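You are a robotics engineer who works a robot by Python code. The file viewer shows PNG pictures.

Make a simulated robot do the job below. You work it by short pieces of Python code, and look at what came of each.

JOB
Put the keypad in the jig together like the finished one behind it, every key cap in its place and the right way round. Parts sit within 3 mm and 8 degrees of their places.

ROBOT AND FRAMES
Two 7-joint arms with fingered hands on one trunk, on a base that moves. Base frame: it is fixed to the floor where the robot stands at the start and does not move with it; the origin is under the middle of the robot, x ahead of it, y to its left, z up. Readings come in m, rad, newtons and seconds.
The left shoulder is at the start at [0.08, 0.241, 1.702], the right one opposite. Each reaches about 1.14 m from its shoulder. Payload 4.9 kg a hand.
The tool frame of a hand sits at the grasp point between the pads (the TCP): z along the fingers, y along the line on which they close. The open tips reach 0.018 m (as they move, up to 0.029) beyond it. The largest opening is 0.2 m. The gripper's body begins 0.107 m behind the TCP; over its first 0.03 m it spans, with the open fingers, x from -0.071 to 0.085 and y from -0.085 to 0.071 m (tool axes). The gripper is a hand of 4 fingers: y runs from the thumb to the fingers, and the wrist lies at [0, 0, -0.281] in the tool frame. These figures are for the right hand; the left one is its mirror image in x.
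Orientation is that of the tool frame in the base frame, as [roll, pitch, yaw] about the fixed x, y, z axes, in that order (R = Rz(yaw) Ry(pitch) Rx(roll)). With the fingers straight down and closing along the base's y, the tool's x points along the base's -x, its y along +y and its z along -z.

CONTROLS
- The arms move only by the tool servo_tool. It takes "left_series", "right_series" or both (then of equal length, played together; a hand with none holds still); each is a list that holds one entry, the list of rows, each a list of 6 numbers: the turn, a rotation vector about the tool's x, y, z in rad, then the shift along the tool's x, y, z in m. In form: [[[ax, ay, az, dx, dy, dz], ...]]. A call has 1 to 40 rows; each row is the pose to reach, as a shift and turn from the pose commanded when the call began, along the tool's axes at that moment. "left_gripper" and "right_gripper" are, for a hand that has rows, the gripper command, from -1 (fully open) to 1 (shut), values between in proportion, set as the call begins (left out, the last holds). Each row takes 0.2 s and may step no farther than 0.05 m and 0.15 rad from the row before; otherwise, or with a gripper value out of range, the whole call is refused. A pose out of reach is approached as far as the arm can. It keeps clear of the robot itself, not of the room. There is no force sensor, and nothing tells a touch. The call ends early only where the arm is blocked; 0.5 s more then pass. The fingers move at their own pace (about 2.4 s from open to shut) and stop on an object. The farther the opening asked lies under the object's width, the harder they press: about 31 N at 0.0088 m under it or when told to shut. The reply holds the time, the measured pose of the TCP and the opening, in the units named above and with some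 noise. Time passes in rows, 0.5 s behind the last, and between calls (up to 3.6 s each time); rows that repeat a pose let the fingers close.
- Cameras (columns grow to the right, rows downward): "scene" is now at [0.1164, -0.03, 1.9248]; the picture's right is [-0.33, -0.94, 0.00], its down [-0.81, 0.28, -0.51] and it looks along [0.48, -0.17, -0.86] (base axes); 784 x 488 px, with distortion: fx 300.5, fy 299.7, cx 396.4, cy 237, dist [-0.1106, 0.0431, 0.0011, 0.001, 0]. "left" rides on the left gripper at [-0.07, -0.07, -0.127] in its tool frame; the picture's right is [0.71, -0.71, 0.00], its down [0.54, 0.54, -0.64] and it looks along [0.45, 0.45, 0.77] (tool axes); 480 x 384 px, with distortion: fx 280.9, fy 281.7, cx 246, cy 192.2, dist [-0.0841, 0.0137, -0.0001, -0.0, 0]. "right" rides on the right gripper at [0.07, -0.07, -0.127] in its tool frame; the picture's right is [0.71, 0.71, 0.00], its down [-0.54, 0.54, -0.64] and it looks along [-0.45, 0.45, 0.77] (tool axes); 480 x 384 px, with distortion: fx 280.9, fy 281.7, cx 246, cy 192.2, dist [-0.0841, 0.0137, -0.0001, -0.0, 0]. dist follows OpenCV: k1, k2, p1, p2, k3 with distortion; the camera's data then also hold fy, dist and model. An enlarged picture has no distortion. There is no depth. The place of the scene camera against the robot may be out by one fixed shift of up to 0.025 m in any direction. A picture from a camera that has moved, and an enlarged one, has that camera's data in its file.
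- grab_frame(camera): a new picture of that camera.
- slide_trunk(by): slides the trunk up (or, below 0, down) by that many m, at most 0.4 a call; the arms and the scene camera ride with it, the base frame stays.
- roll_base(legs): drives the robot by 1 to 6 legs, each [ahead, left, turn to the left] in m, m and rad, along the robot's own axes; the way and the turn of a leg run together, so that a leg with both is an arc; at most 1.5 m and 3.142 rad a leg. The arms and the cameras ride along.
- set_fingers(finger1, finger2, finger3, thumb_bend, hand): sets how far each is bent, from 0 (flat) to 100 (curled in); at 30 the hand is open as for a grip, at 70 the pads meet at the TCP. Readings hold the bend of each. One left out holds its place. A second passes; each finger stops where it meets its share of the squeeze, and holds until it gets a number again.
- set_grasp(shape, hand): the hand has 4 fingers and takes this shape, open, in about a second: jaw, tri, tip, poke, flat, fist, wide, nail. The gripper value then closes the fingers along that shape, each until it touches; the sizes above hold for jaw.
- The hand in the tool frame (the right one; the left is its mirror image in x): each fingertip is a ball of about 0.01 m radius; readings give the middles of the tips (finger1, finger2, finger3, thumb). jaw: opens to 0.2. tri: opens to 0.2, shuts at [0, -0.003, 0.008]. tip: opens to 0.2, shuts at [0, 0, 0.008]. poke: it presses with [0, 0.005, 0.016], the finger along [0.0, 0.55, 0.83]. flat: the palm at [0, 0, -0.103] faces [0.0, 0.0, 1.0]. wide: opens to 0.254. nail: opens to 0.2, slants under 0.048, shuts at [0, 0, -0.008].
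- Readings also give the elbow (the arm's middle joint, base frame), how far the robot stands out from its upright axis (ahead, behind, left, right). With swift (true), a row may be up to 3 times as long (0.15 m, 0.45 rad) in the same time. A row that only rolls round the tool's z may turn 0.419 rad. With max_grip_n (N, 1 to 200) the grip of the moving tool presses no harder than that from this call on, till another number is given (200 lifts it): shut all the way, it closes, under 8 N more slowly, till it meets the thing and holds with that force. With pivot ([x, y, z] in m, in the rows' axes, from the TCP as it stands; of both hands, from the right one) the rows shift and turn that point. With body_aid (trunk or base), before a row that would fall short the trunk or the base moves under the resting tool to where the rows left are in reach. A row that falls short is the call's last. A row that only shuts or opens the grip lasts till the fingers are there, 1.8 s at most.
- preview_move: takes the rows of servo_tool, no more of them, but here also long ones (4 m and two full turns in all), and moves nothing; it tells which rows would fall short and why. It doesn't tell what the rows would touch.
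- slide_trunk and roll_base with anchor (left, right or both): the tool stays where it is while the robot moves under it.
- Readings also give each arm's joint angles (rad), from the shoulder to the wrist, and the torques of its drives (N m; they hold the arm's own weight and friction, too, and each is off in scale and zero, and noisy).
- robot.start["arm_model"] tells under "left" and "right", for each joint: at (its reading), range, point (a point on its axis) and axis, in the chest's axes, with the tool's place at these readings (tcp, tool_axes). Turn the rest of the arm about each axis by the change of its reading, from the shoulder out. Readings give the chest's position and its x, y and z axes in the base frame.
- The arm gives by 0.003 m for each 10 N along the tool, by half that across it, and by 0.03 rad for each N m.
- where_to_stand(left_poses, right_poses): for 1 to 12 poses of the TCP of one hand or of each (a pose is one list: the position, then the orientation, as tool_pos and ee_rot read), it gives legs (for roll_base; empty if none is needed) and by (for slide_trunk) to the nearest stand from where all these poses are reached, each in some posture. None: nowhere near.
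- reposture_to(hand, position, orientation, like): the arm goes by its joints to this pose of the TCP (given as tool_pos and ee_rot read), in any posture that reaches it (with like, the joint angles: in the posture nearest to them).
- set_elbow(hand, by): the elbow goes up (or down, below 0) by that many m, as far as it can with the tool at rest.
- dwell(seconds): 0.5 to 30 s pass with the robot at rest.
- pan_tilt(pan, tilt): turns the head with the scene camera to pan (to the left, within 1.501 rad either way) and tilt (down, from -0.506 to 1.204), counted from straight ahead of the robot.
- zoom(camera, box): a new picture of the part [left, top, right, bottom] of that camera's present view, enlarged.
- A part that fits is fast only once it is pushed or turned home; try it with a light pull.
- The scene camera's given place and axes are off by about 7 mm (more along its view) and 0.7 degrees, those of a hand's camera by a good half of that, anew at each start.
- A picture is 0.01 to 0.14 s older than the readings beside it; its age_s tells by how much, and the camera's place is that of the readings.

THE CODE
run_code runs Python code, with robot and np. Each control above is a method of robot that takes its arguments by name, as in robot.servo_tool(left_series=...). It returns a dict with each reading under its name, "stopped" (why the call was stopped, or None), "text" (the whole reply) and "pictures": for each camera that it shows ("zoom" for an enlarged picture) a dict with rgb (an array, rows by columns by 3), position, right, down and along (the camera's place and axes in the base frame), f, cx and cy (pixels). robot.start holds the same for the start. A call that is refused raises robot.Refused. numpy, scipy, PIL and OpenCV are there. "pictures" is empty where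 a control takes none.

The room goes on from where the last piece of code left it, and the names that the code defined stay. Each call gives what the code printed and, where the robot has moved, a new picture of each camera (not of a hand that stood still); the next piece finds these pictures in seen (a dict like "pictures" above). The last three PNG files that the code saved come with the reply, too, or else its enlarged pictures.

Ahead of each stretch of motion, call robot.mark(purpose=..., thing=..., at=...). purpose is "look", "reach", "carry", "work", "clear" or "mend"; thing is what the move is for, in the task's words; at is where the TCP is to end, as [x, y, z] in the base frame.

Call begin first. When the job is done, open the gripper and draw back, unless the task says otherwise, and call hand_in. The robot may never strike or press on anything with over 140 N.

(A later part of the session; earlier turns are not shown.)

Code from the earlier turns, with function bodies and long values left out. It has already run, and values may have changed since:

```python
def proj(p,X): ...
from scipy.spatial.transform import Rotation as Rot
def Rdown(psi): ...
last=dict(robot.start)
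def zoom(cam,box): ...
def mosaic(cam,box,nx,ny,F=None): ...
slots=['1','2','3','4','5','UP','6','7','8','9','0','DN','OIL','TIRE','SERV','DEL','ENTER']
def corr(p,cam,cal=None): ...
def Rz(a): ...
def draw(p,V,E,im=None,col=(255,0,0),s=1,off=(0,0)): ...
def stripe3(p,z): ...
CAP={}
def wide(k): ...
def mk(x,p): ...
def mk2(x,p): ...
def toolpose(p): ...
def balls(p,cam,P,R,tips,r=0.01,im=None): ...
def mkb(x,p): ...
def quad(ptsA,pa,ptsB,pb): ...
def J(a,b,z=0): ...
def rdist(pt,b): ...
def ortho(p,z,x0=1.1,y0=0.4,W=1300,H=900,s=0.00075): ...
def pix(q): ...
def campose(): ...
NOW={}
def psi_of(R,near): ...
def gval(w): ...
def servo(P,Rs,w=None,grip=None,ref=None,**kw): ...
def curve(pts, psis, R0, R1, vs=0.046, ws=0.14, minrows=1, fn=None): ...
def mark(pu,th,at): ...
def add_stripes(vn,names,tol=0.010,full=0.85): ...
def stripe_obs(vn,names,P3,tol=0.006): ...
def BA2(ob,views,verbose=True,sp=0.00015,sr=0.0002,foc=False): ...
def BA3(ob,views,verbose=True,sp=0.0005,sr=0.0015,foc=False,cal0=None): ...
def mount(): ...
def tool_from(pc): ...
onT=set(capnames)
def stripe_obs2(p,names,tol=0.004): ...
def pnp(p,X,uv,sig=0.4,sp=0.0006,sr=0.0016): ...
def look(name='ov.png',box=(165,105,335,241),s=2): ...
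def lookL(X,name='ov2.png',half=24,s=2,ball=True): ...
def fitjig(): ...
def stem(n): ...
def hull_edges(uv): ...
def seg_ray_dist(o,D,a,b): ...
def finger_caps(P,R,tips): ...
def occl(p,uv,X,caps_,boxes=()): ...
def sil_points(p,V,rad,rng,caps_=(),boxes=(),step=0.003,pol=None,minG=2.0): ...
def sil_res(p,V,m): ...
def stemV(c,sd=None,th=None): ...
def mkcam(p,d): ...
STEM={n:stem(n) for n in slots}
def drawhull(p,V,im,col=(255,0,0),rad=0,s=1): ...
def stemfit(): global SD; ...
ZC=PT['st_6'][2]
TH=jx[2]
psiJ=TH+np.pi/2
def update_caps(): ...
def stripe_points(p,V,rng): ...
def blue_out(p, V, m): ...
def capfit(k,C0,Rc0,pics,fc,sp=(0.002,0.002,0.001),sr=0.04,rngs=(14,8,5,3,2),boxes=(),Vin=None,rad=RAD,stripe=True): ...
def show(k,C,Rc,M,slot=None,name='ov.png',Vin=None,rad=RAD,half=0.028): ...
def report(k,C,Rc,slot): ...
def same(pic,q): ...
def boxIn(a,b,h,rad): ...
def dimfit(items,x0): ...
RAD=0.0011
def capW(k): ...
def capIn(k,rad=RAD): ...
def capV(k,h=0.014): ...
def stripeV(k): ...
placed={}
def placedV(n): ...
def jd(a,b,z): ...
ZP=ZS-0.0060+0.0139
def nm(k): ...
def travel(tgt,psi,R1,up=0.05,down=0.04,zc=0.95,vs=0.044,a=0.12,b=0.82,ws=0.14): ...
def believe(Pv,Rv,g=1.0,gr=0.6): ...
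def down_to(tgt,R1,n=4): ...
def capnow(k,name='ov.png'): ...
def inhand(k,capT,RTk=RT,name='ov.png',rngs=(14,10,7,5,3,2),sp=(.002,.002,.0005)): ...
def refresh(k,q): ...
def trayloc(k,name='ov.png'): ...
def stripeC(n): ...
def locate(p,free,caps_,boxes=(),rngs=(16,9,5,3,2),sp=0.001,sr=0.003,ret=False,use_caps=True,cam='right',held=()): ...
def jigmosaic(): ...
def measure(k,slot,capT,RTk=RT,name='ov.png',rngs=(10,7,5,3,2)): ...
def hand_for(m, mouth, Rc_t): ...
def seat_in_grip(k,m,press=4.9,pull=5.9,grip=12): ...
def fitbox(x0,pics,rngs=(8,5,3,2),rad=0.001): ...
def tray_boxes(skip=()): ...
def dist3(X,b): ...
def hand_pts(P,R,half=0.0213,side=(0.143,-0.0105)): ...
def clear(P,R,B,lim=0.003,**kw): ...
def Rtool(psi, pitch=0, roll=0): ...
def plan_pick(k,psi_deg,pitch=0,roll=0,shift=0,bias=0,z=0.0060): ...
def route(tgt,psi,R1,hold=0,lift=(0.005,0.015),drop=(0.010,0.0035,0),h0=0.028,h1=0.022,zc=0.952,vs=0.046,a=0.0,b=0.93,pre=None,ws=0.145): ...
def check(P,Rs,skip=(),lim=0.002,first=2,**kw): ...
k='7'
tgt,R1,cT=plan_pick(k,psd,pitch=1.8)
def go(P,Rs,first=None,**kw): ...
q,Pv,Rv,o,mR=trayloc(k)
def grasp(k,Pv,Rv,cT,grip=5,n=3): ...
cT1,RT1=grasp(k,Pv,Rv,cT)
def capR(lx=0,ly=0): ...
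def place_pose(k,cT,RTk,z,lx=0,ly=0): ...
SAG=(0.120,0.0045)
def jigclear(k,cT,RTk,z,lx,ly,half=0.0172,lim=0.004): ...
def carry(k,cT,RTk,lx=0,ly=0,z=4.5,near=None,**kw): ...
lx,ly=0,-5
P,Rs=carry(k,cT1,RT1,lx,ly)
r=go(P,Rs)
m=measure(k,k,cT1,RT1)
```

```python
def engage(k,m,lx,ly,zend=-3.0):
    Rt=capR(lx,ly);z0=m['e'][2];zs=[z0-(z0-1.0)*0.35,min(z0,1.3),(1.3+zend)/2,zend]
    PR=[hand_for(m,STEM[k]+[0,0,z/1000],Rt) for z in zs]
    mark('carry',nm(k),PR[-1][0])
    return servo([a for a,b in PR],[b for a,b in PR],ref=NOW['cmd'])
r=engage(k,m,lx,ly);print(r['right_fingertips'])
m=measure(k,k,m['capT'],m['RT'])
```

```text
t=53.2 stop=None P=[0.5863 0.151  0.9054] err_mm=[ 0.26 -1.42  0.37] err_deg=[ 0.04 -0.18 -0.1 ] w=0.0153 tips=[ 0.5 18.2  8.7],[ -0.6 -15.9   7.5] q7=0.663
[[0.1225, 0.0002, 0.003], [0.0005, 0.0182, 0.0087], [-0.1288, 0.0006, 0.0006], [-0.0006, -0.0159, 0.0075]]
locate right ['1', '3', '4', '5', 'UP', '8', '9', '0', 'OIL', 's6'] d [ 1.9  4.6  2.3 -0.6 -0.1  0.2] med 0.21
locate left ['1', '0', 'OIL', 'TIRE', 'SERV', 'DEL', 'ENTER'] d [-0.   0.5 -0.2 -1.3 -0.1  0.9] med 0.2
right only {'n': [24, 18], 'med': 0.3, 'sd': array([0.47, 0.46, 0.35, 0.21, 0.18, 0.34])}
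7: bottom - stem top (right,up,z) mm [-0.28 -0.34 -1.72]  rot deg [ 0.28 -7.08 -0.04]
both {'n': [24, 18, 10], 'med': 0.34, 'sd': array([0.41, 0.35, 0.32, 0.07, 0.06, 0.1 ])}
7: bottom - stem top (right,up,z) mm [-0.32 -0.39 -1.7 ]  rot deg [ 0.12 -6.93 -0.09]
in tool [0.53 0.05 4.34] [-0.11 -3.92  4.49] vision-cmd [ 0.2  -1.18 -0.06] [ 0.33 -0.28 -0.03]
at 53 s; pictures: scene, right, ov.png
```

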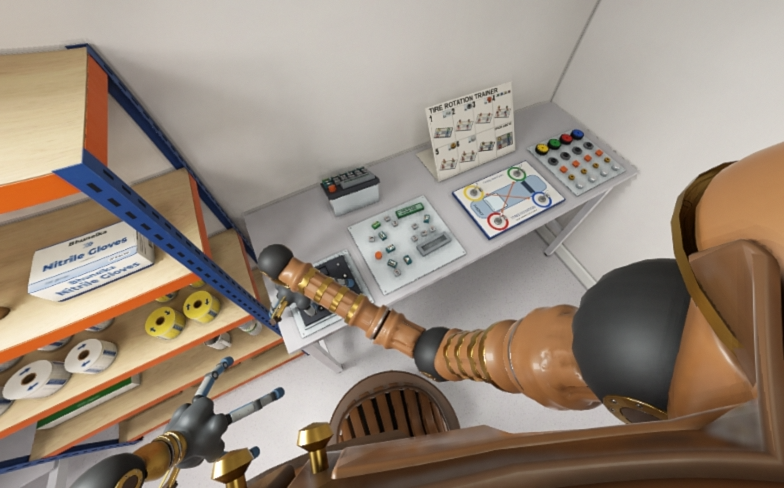

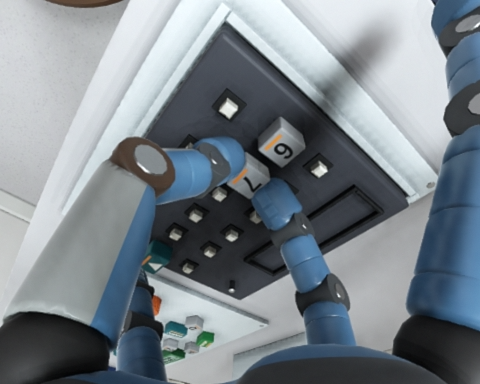

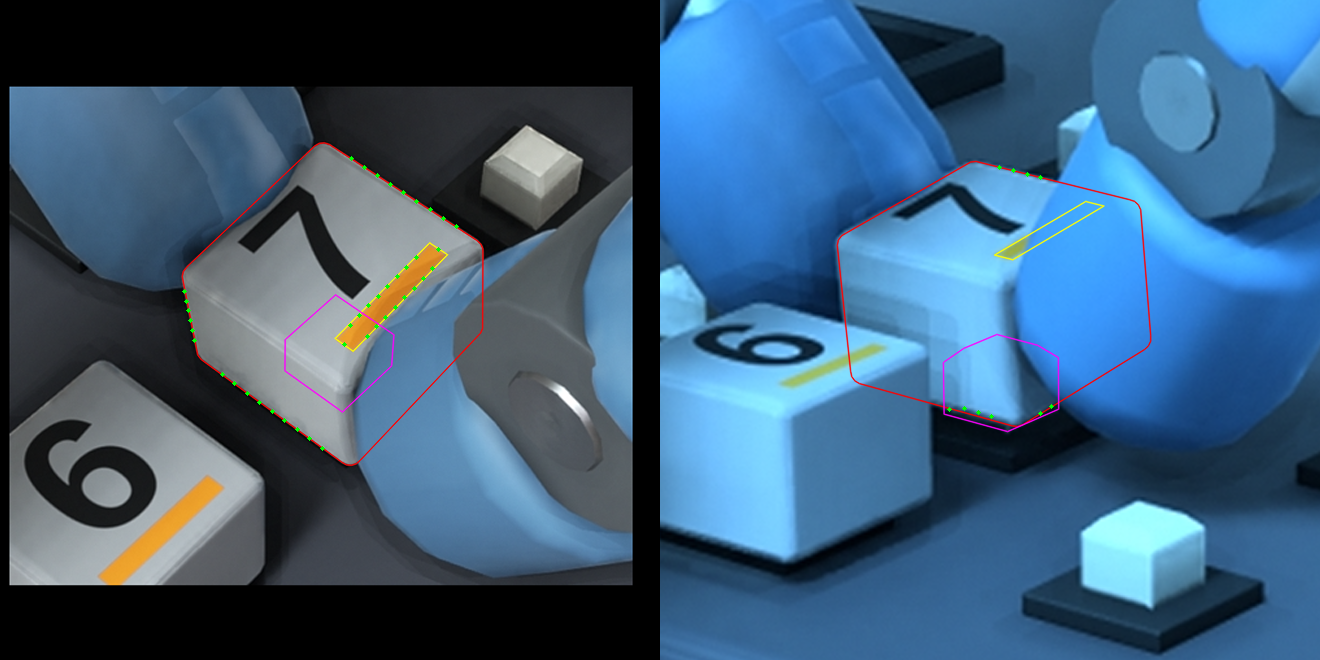

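```python
B=tray_boxes();print(clear(m['Pv'],m['Rv'],{'DN':B['pDN']},lim=0.02,half=0.017,side=(0.1288,0.0006)))
c0,R0=NOW['cmd'];Bm=m['C']+m['Rc']@[0,0,-0.0139];dR=Rz(TH)@Rot.from_rotvec([0,np.radians(1.5),0]).as_matrix()@Rz(TH).T
t1=c0+(dR-np.eye(3))@(m['Pv']-Bm)+jd(0.7,0.4,-0.2)
mark('carry',nm(k),t1)
r=servo([(c0+t1)/2,t1],[dR@R0]*2,ref=NOW['cmd'])
m=measure(k,k,m['capT'],m['RT'])
```

```text
['f3-DN:5.3']
t=53.8 stop=None P=[0.5868 0.1495 0.9049] err_mm=[ 0.22 -1.82  0.1 ] err_deg=[-0.03 -0.1  -0.04] w=0.0149 tips=[ 0.5 18.2  8.7],[  0.  -17.4   8. ] q7=0.653
locate right ['1', '3', '4', '5', 'UP', '8', '9', '0', 'OIL', 's6'] d [-0.7  1.8  0.6  0.1 -1.  -0.2] med 0.19
locate left ['1', '0', 'OIL', 'TIRE', 'SERV', 'DEL', 'ENTER'] d [ 0.1  0.4 -0.4 -1.1 -0.2  0.9] med 0.18
right only {'n': [24, 18], 'med': 0.17, 'sd': array([0.43, 0.52, 0.35, 0.16, 0.13, 0.26])}
7: bottom - stem top (right,up,z) mm [-0.26 -0.46 -2.28]  rot deg [ 0.11 -3.62 -0.38]
both {'n': [24, 18, 10], 'med': 0.31, 'sd': array([0.38, 0.34, 0.35, 0.07, 0.06, 0.07])}
7: bottom - stem top (right,up,z) mm [-0.11 -0.25 -2.59]  rot deg [ 0.31 -3.4  -0.33]
in tool [0.32 0.1  4.71] [ 0.12 -1.6   4.19] vision-cmd [-0.16 -0.99 -0.35] [ 0.02 -0.19  0.  ]
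at 54 s; pictures: scene, ov.png
```

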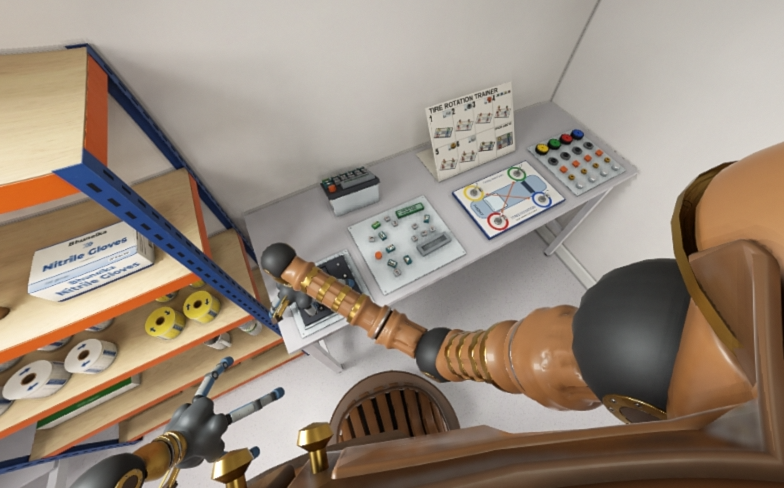

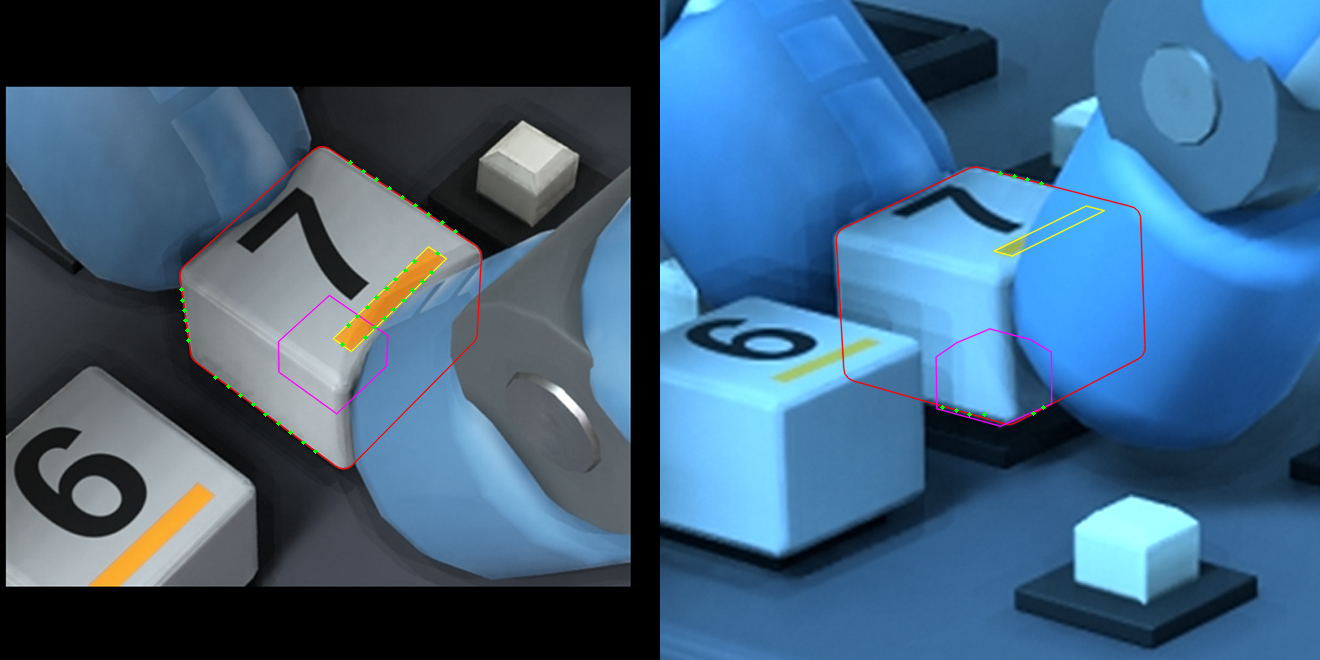

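```python
def release(k,m,w=0.0235,hz=0.0225):
    c0,R0=NOW['cmd'];off=c0-m['Pv'];dRo=R0@m['Rv'].T
    psi=psi_of(R0,NOW['psi']);R1=dRo@Rdown(psiJ+np.pi/2*np.round((psi-psiJ)/(np.pi/2)))
    top=np.r_[STEM[k][:2],ZP+hz]+off;rv=Rot.from_matrix(R0.T@R1).as_rotvec();f=lambda a:R0@Rot.from_rotvec(rv*a).as_matrix()
    P=[c0,c0,c0+[0,0,0.004],np.r_[c0[:2]*0.6+top[:2]*0.4,c0[2]*0.25+top[2]*0.75],top];Rs=[R0,R0,R0,f(0.45),R1]
    mark('clear',nm(k),top);NOW['off']=off
    return servo(P,Rs,w=w,ref=NOW['cmd'])
def seatcheck(k,z=-5.1,name='ov.png',Rc0=None):
    P_,R_=tool_from(corr(NOW['pic'],'right'));Rc0=capR() if Rc0 is None else Rc0
    C=STEM[k]+[0,0,z/1000+0.0139]
    free=[n for n in slots if n not in placed and n!=k];mR=jigmosaic();FC=finger_caps(P_,R_,last['right_fingertips'])
    bx=[capV(k)@Rc0.T+C];pb=[placedV(n) for n in placed if n!=k]
    qR=locate(corr(mR,'right'),free,FC,bx+pb,rngs=(12,7,4,2,2),held=bx);Pv,Rv=tool_from(qR);FC=finger_caps(Pv,Rv,last['right_fingertips'])
    u,v=proj(corr(NOW['pic'],'right'),C-[0,0,0.005])[0];qRb=same(zoom('right',[u-45,v-36,u+45,v+36]),qR)
    qL=locate(corr(mosaic('left',[185,185,315,250],2,1),'left'),free,FC,bx+pb,rngs=(8,5,3,2),cam='left');qLb=same(lookL(C-[0,0,0.010],name=None,half=20),qL)
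    C,Rc,M,info=capfit(k,C,Rc0,[('right',qRb),('left',qLb)],FC,rngs=(12,8,6,4,3,2),sp=(.001,.001,.002),rad=RAD,boxes=pb);print(info)
    e,rv=report(k,C,Rc,k);show(k,C,Rc,M,k,rad=RAD,name=name)
    print('vision-cmd',((Pv-NOW['cmd'][0])*1000).round(2),'tcp over seated top',((Pv-np.r_[STEM[k][:2],ZP])@Rz(TH)*1000).round(2))
    return dict(C=C,Rc=Rc,e=e,rv=rv,Pv=Pv,Rv=Rv,qR=qR,qL=qL)
r=release(k,m);print(r['right_fingertips'])
s=seatcheck(k)
```

```text
t=55.8 stop=None P=[0.5876 0.1497 0.9207] err_mm=[ 0.39 -0.89  1.55] err_deg=[0.01 0.03 0.07] w=0.0244 tips=[-0.1 20.   7.9],[  0.5 -21.2   7.6] q7=0.56
[[0.1451, -0.0002, -0.0131], [-0.0001, 0.02, 0.0079], [-0.145, -0.0004, -0.0119], [0.0005, -0.0212, 0.0076]]
locate right ['1', '2', '3', '4', '5', 'UP', '8', '9', '0', 'OIL', 's6'] d [-3.9 -2.5 12.5  0.4 -2.   1.2] med 0.15
locate left ['1', '2', '8', '9', '0', 'OIL', 'TIRE', 'SERV', 'DEL', 'ENTER'] d [ 0.   0.7 -0.2 -1.4 -0.2  0.6] med 0.17
{'n': [34, 12, 34], 'med': 0.28, 'sd': array([0.25, 0.27, 0.31, 0.05, 0.04, 0.04])}
7: bottom - stem top (right,up,z) mm [ 0.25 -0.1  -4.87]  rot deg [ 0.39  0.29 -0.05]
vision-cmd [ 0.13 -0.72 -0.23] tcp over seated top [-0.22  0.33 22.62]
at 56 s; pictures: scene, right, ov.png
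```

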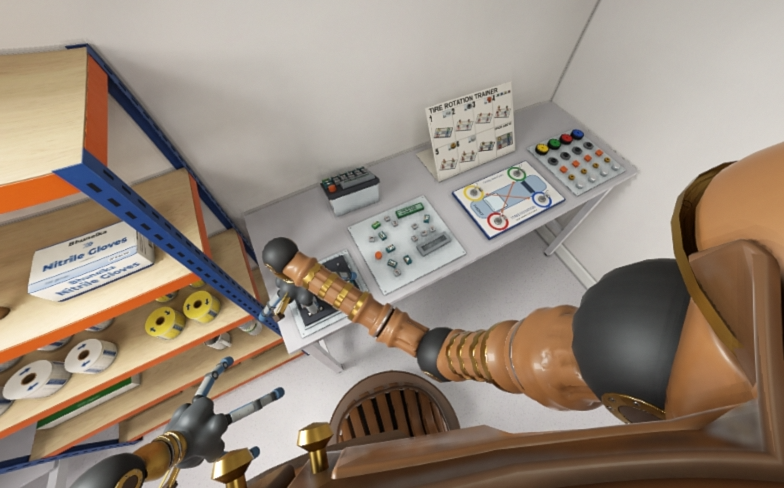

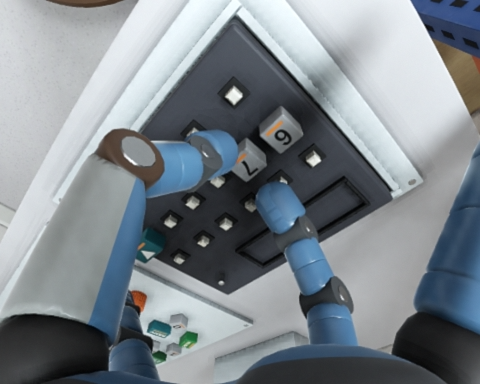

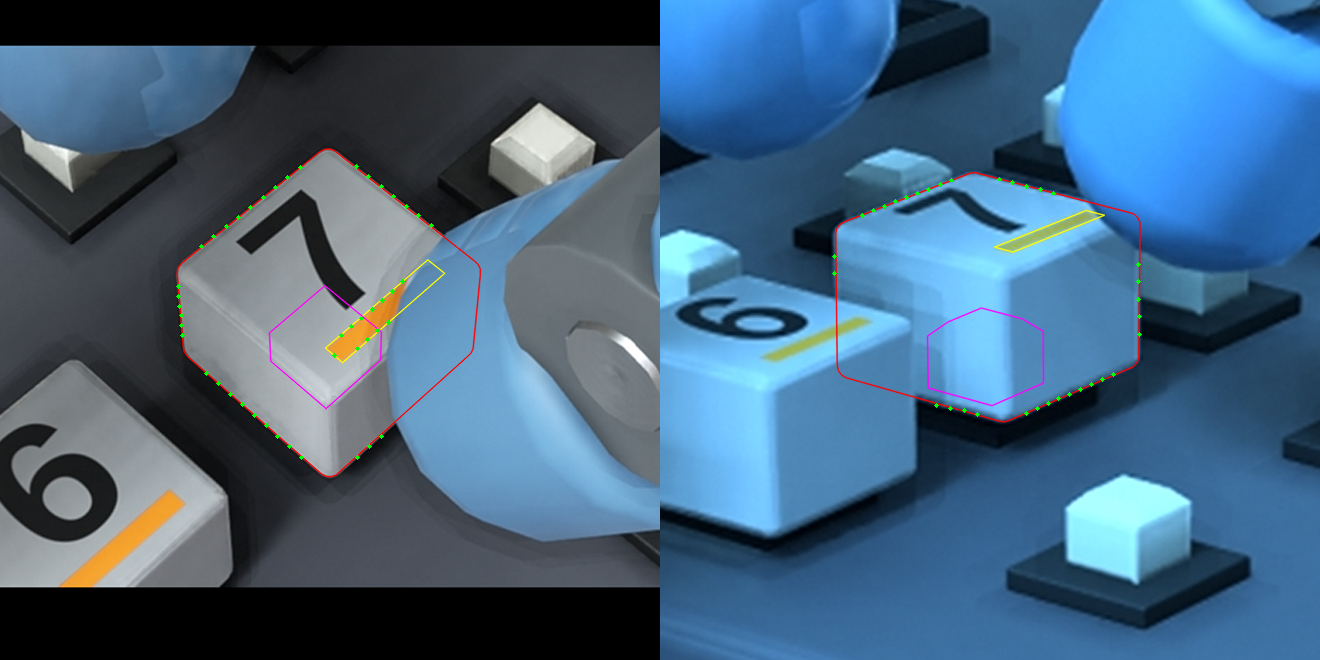

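```python
def press(k,s,depth=0.011,rise=False):
    c0,R0=NOW['cmd'];off=c0-s['Pv'];base=np.r_[STEM[k][:2],ZP]+off
    zs=[(c0-base)[2],0.0215,0.0185,0.015,depth,depth]+([0.016,0.024] if rise else [])
    mark('work',nm(k),base+[0,0,depth])
    return servo([base+[0,0,z] for z in zs],[R0]*len(zs),w=0.001,grip=200,ref=NOW['cmd'])
tq0=np.array(last['right_joint torques'])
r=press(k,s);print(r['right_fingertips'],np.array(r['right_joint torques'])-tq0)
s2=seatcheck(k,z=-6)
```

```text
t=58.3 stop=None P=[0.5876 0.1509 0.9141] err_mm=[0.65 0.5  6.57] err_deg=[ 0.15 -0.42 -0.06] w=0.0001 tips=[0.5 6.9 8. ],[ 0.  -4.8  7.4] q7=0.562
[[0.1185, 0.0, 0.0055], [0.0005, 0.0069, 0.008], [-0.1183, 0.0, 0.0049], [0.0, -0.0048, 0.0074]] [ 0.43 -8.96  0.1  -7.35 -0.08  0.06 -0.13]
locate right ['1', '2', '3', '4', '5', 'OIL', 'TIRE', 's6'] d [ 0.7  2.3  1.2 -0.5  0.3  0.1] med 0.25
locate left ['1', '2', 'UP', '8', '9', '0', 'OIL', 'TIRE', 'SERV', 'DEL', 'ENTER'] d [-1.3  0.3 -0.8 -1.6  0.6  0.4] med 0.15
{'n': [19, 0, 20], 'med': 0.15, 'sd': array([0.94, 0.59, 0.5 , 0.13, 0.18, 0.14])}
7: bottom - stem top (right,up,z) mm [ 0.04 -0.   -5.98]  rot deg [-1.4  -0.46 -0.1 ]
vision-cmd [0.72 0.28 6.63] tcp over seated top [-0.88  0.75 17.86]
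at 58 s; pictures: scene, right, ov.png
```

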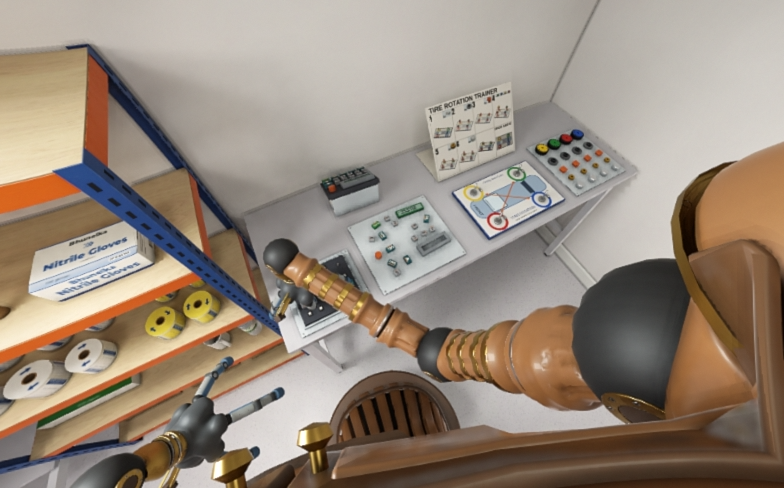

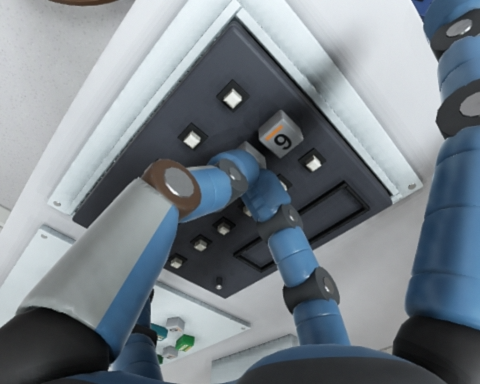

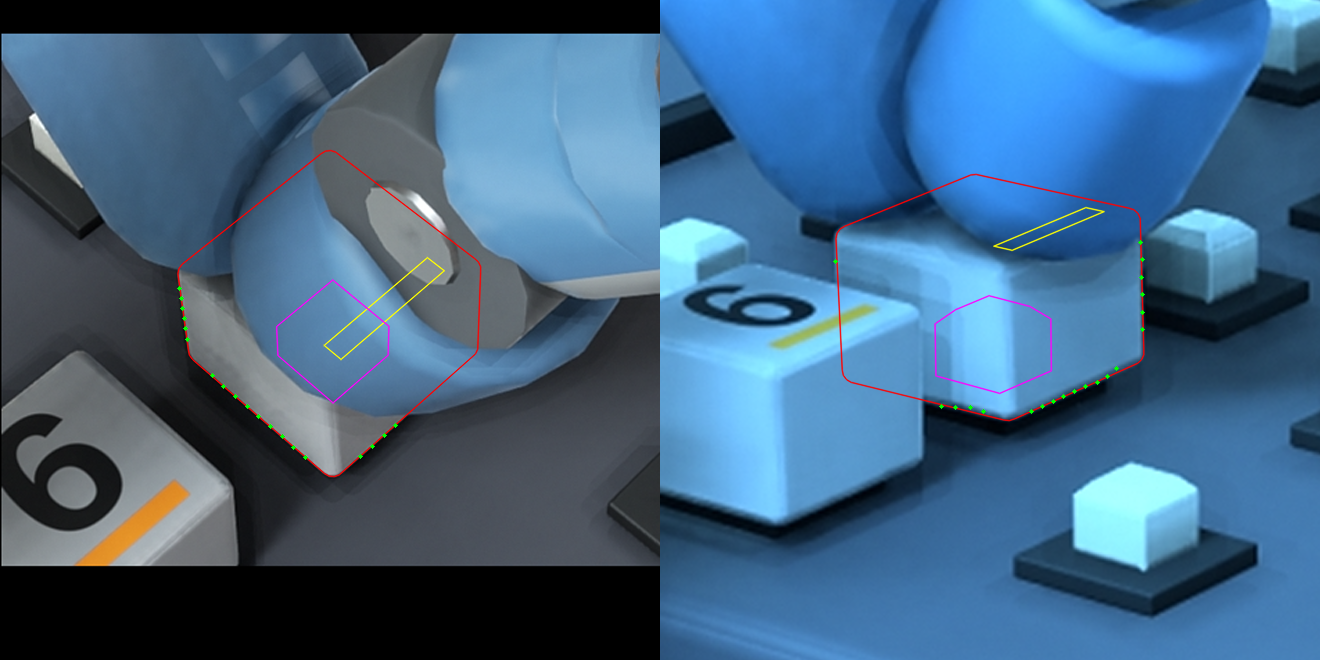

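```python
placed['7']=np.r_[STEM['7'][:2],ZP]
def hand_pts(P,R,half=0.0213,side=(0.143,-0.0105)):
    out={};t=np.linspace(0,1,9)[:,None]
    for nm_,sg in(('f2',1),('th',-1)): out[nm_]=P+(np.array([0,sg*half,0.0094])+t*np.array([0,sg*0.019,-0.023]))@R.T
    for nm_,sg in(('f1',1),('f3',-1)):
        a=np.array([sg*side[0],0,side[1]+0.0012]);out[nm_]=P+(a+t*(np.array([sg*0.05,0,-0.11])-a))@R.T
    return out
def minclear(P,R,B,**kw):
    return min((dist3(X,b)-0.0095,f_+'-'+n) for f_,X in hand_pts(P,R,**kw).items() for n,b in B.items() if np.hypot(b[0]-P[0],b[1]-P[1])<0.32)
def explore(k,psd,half=0.0213,shifts=(-3,-1.5,0,1.5,3),yaws=(-8,-4,0,4,8),**kw):
    B=tray_boxes([k])
    for y in yaws:
        row=[]
        for sh in shifts:
            t,R,_=plan_pick(k,psd+y,shift=sh,z=0.0070,**kw);d,n=minclear(t,R,B,half=half);row.append(f'{d*1000:5.1f} {n:11s}')
        print(y,' '.join(row))
k='0';psd=np.degrees(CAP[k][2])+90-360;explore(k,psd)
```

```text
-8  -0.5 f2-SERV       0.2 f2-SERV       1.0 f2-SERV       1.8 f2-SERV       2.7 f2-SERV    
-4  -1.3 f2-SERV      -0.6 f2-SERV       0.0 f2-SERV       0.7 f2-SERV       1.5 f2-SERV    
0  -2.1 f2-SERV      -1.4 f2-SERV      -0.8 f2-SERV      -0.2 f2-SERV       0.4 f2-SERV    
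4  -2.8 f2-SERV      -2.1 f2-SERV      -1.5 f2-SERV      -1.0 f2-SERV      -0.5 f2-SERV    
8  -3.3 f2-SERV      -2.8 f2-SERV      -2.2 f2-SERV      -1.7 f2-SERV      -1.3 f2-SERV
at 58 s; pictures: none, as the robot has not moved
```

```python
c0,R0=NOW['cmd'];mark('clear',nm('7'),c0+[0,0,0.016])
r=servo([c0+[0,0,0.007],c0+[0,0,0.016]],[R0]*2,ref=NOW['cmd'])
s3=seatcheck('7',z=-6,name='ov2.png')
psd-=5
tgt,R1,cT=plan_pick(k,psd,shift=1.5,bias=0.4,z=0.0070)
P,Rs=route(tgt,np.radians(psd),R1,lift=(0.012,),h0=0.02,zc=0.955)
check(P,Rs,skip=[k],lim=0.004,first=0)
```

```text
t=59.2 stop=None P=[0.5869 0.15   0.9232] err_mm=[-0.05 -0.41 -0.35] err_deg=[-0.03 -0.06 -0.06] w=0.0001 tips=[0.5 6.9 8. ],[ 0.  -4.8  7.4] q7=0.564
locate right ['1', '2', '4', '5', 'OIL', 'TIRE', 's6'] d [ 0.8  3.6  2.5 -1.2 -0.5  0.5] med 0.21
locate left ['1', '2', '3', '5', 'UP', '8', '9', '0', 'OIL', 'TIRE', 'SERV', 'DEL', 'ENTER'] d [-0.6  0.9 -0.5 -1.1  0.2 -0.1] med 0.14
{'n': [26, 1, 38], 'med': 0.27, 'sd': array([0.33, 0.29, 0.35, 0.05, 0.07, 0.04])}
7: bottom - stem top (right,up,z) mm [ 0.02  0.03 -6.01]  rot deg [ 0.1  -0.06 -0.12]
vision-cmd [-0.51 -0.8  -1.1 ] tcp over seated top [-0.03 -0.64 26.13]
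19 rows; near: {'f2-SERV': (1.3, 18)}
every row is in reach
at 59 s; pictures: scene, right, ov2.png
```

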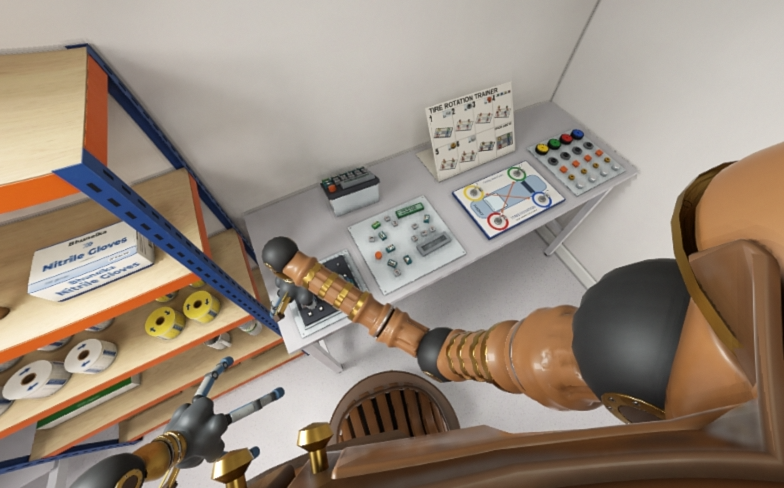

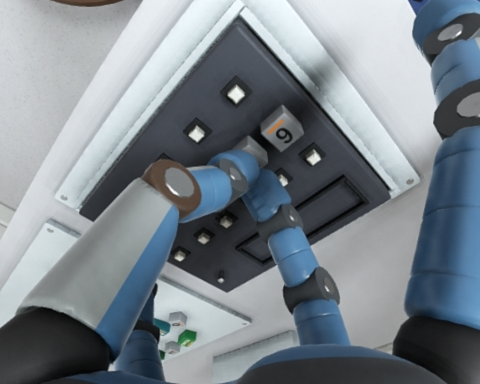

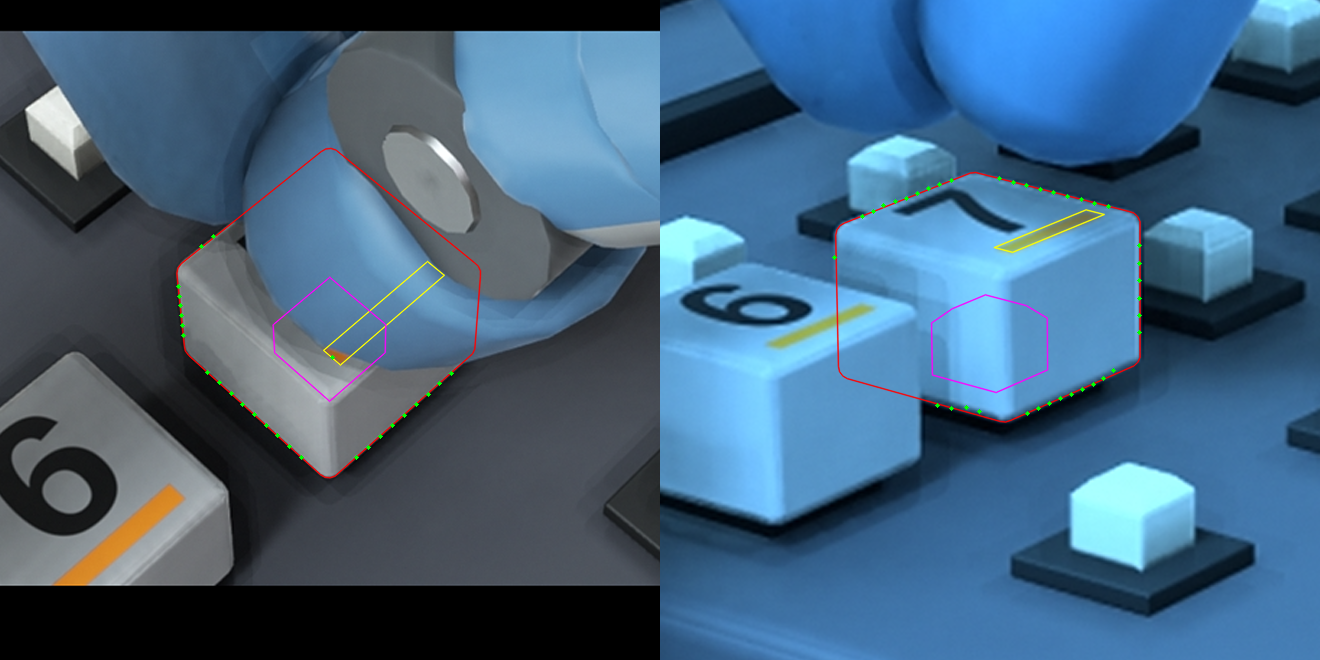

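```python
mark('reach',nm(k),tgt)
r=go(P,Rs,w=0.0245);print(r['right_fingertips'])
q,Pv,Rv,o,mR=trayloc(k)
```

```text
t=63.3 stop=None P=[ 0.7584 -0.0932  0.8789] err_mm=[-1.96 -1.09 -0.16] err_deg=[-0.08 -0.08 -0.09] w=0.0248 tips=[-0.3 21.1  7.7],[  0.  -22.2   7.9] q7=2.063
[[0.1456, 0.0002, -0.0139], [-0.0003, 0.0211, 0.0077], [-0.1461, -0.0005, -0.0131], [0.0, -0.0222, 0.0079]]
seen ['ENTER', '1', '0', '2'] off [] rms 0.27 vision-cmd [-1.7  -1.05  0.13] [-0.05 -0.07 -0.12]
stripe moved [0.1 0.  0. ] len 12.2 cap in tool [ 2.68 -1.21  7.13]
at 63 s; pictures: scene, right, ov.png
```

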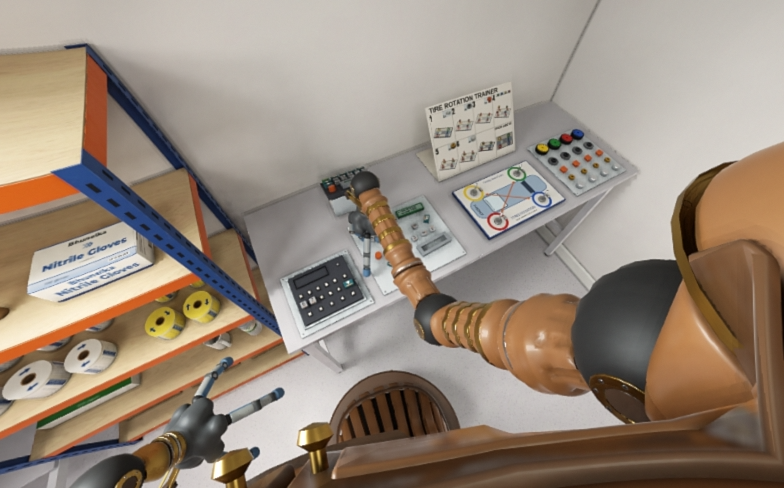

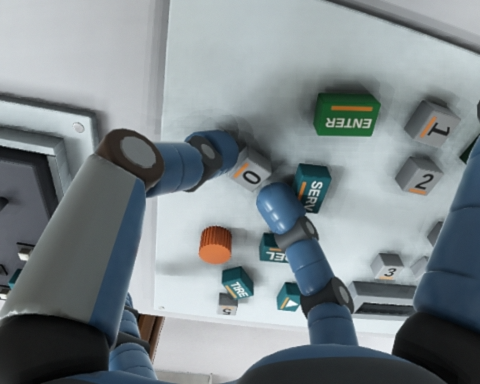

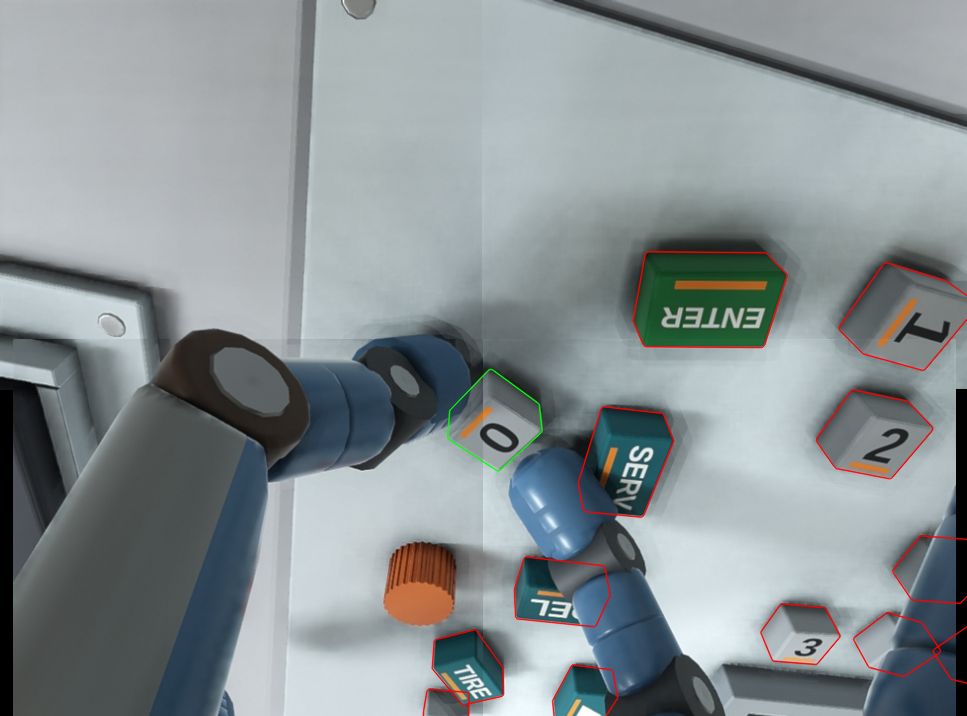

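```python
cT1,RT1=grasp(k,Pv,Rv,np.array([0.001,0,0.0070]))
for ly in(0,2,3,4,5): print(ly,jigclear(k,cT1,RT1,-2.8,0,ly))
```

```text
shift [ 2.01  0.5  -0.13]
t=64.4 stop=None P=[ 0.7626 -0.0926  0.8784] err_mm=[ 0.17 -1.   -0.54] err_deg=[-0.03 -0.07 -0.14] w=0.0162 tips=[ 0.2 18.1  8.2],[ -0.1 -17.1   7.5] q7=2.063
[[0.1368, 0.0004, -0.0072], [0.0002, 0.0181, 0.0082], [-0.1372, 0.0003, -0.0053], [-0.0001, -0.0171, 0.0075]]
{'n': [24, 15], 'med': 0.27, 'sd': array([0.49, 0.78, 0.44, 0.28, 0.21, 0.41])} in tool [0.54 0.97 7.45] [ 0.15 -1.01  3.53]
0 ['f1-p6:-2.5']
2 ['f1-p6:1.7']
3 ['f1-p6:3.8']
4 []
5 []
at 64 s; pictures: scene, right, ov.png
```

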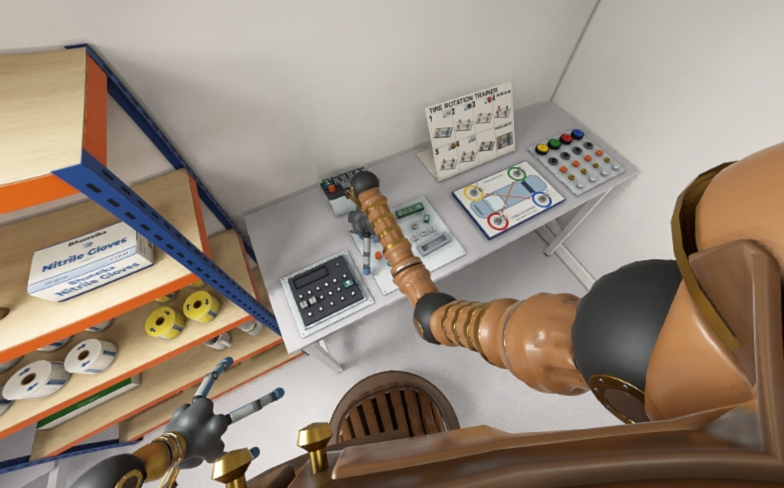

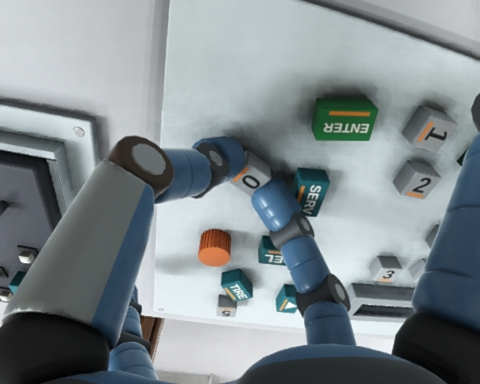

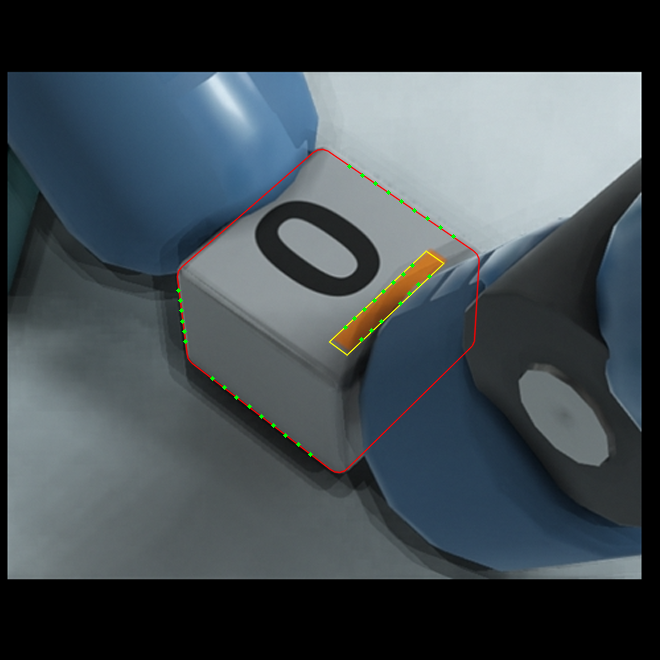

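```python
cT1[1]=0.0003;cT1[2]=0.0068
lx,ly=0,2.5
P,Rs=carry(k,cT1,RT1,lx,ly)
mark('carry',nm(k),P[-1]);r=go(P,Rs);print(r['right_fingertips'])
m=measure(k,k,cT1,RT1)
```

```text
19 rows; near: {}
every row is in reach
t=68.6 stop=None P=[0.6006 0.0597 0.9121] err_mm=[-1.46 -1.47 -1.41] err_deg=[-0.05  0.06 -0.24] w=0.014 tips=[ 0.4 17.4  8.9],[ -0.1 -17.1   7.5] q7=0.429
[[0.1207, -0.0001, 0.0035], [0.0004, 0.0174, 0.0089], [-0.1223, -0.0001, 0.003], [-0.0001, -0.0171, 0.0075]]
locate right ['2', '3', '4', '5', 'UP', '8', '9', 'TIRE', 'SERV', 'DEL', 'sDN', 's6', 's7'] d [-0.7  1.5  0.5  0.8  0.4  0.6] med 0.26
locate left ['1', '3', '4', '5', '8', '9', 'OIL', 'TIRE', 'SERV', 'DEL', 'ENTER'] d [-0.4  0.  -0.5 -0.9  0.3 -0. ] med 0.11
right only {'n': [24, 13], 'med': 0.16, 'sd': array([0.44, 0.5 , 0.36, 0.19, 0.16, 0.31])}
0: bottom - stem top (right,up,z) mm [-0.63 -1.3   4.02]  rot deg [-1.22  3.72  2.18]
both {'n': [24, 13, 20], 'med': 0.24, 'sd': array([0.4 , 0.4 , 0.38, 0.07, 0.05, 0.05])}
0: bottom - stem top (right,up,z) mm [-0.66 -1.23  3.93]  rot deg [-1.14  4.33  2.2 ]
in tool [ 1.92 -0.33  5.83] [-1.15  0.79  5.9 ] vision-cmd [-0.2  -1.2  -1.55] [-0.01 -0.02 -0.21]
at 69 s; pictures: scene, right, ov.png
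```

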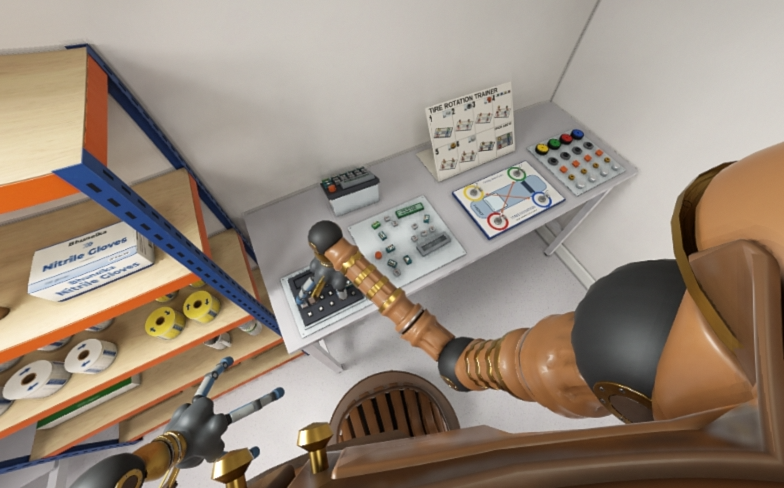

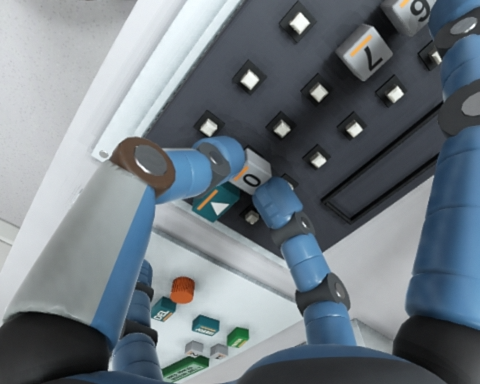

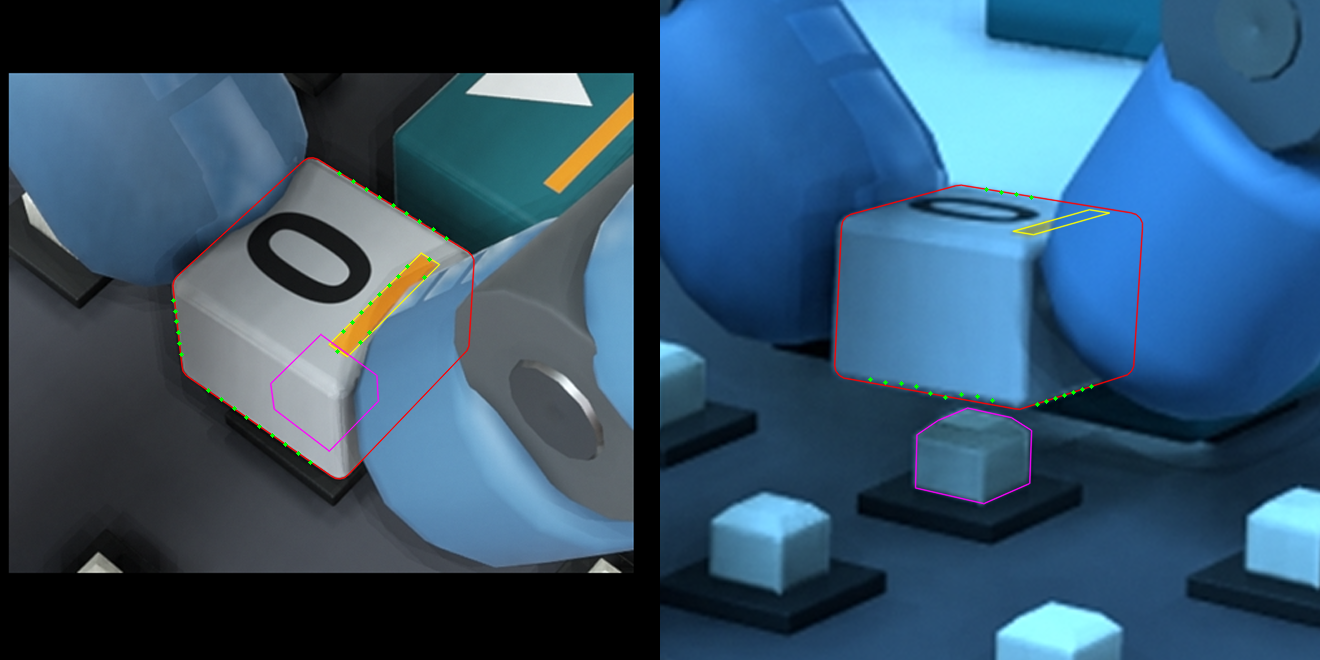

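```python
def engage(k,m,lx,ly,zend=-3.0,bias=0.2):
    Rt=capR(lx,ly);z0=m['e'][2];z1=1.0+0.12*np.hypot(lx,ly);zs=[z0-(z0-z1)*0.35,min(z0,z1),(z1+zend)/2,zend]
    b=jd(-bias*np.clip(ly/4,-1,1),bias*np.clip(lx/4,-1,1),0)
    PR=[hand_for(m,STEM[k]+b+[0,0,z/1000],Rt) for z in zs]
    mark('carry',nm(k),PR[-1][0])
    return servo([a for a,b in PR],[b for a,b in PR],ref=NOW['cmd'])
for ly in(2,3,4): print(ly,jigclear(k,m['capT'],m['RT'],-3,0,ly))
ly=3.5
r=engage(k,m,0,ly);m=measure(k,k,m['capT'],m['RT'])
```

```text
2 ['f1-p6:-3.0']
3 ['f1-p6:-1.2']
4 ['f1-p6:0.7']
t=69.6 stop=None P=[0.6038 0.0605 0.9072] err_mm=[ 0.99 -0.64  0.52] err_deg=[-0.01 -0.07 -0.04] w=0.0139 tips=[ 0.  16.8  9.2],[ -0.1 -17.1   7.5] q7=0.469
locate right ['2', '3', '4', '5', 'UP', '8', '9', 'TIRE', 'SERV', 'DEL', 'sDN', 's7'] d [-0.6  2.1  1.6 -0.8 -0.3 -0.3] med 0.3
locate left ['1', '3', '4', '5', '8', '9', 'OIL', 'TIRE', 'SERV', 'DEL', 'ENTER'] d [-0.4 -0.2 -0.6 -0.7  0.3 -0. ] med 0.12
right only {'n': [24, 13], 'med': 0.16, 'sd': array([0.42, 0.45, 0.35, 0.16, 0.13, 0.24])}
0: bottom - stem top (right,up,z) mm [-0.05  0.5  -0.85]  rot deg [-0.39  2.83 -1.98]
both {'n': [24, 13, 19], 'med': 0.33, 'sd': array([0.4 , 0.41, 0.39, 0.08, 0.05, 0.06])}
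0: bottom - stem top (right,up,z) mm [-0.19  0.4  -0.71]  rot deg [-0.52  3.43 -2.06]
in tool [ 1.6  -0.5   5.69] [-1.79  0.61  3.65] vision-cmd [ 0.44 -0.74  0.61] [ 0.08 -0.2  -0.04]
at 70 s; pictures: scene, right, ov.png
```

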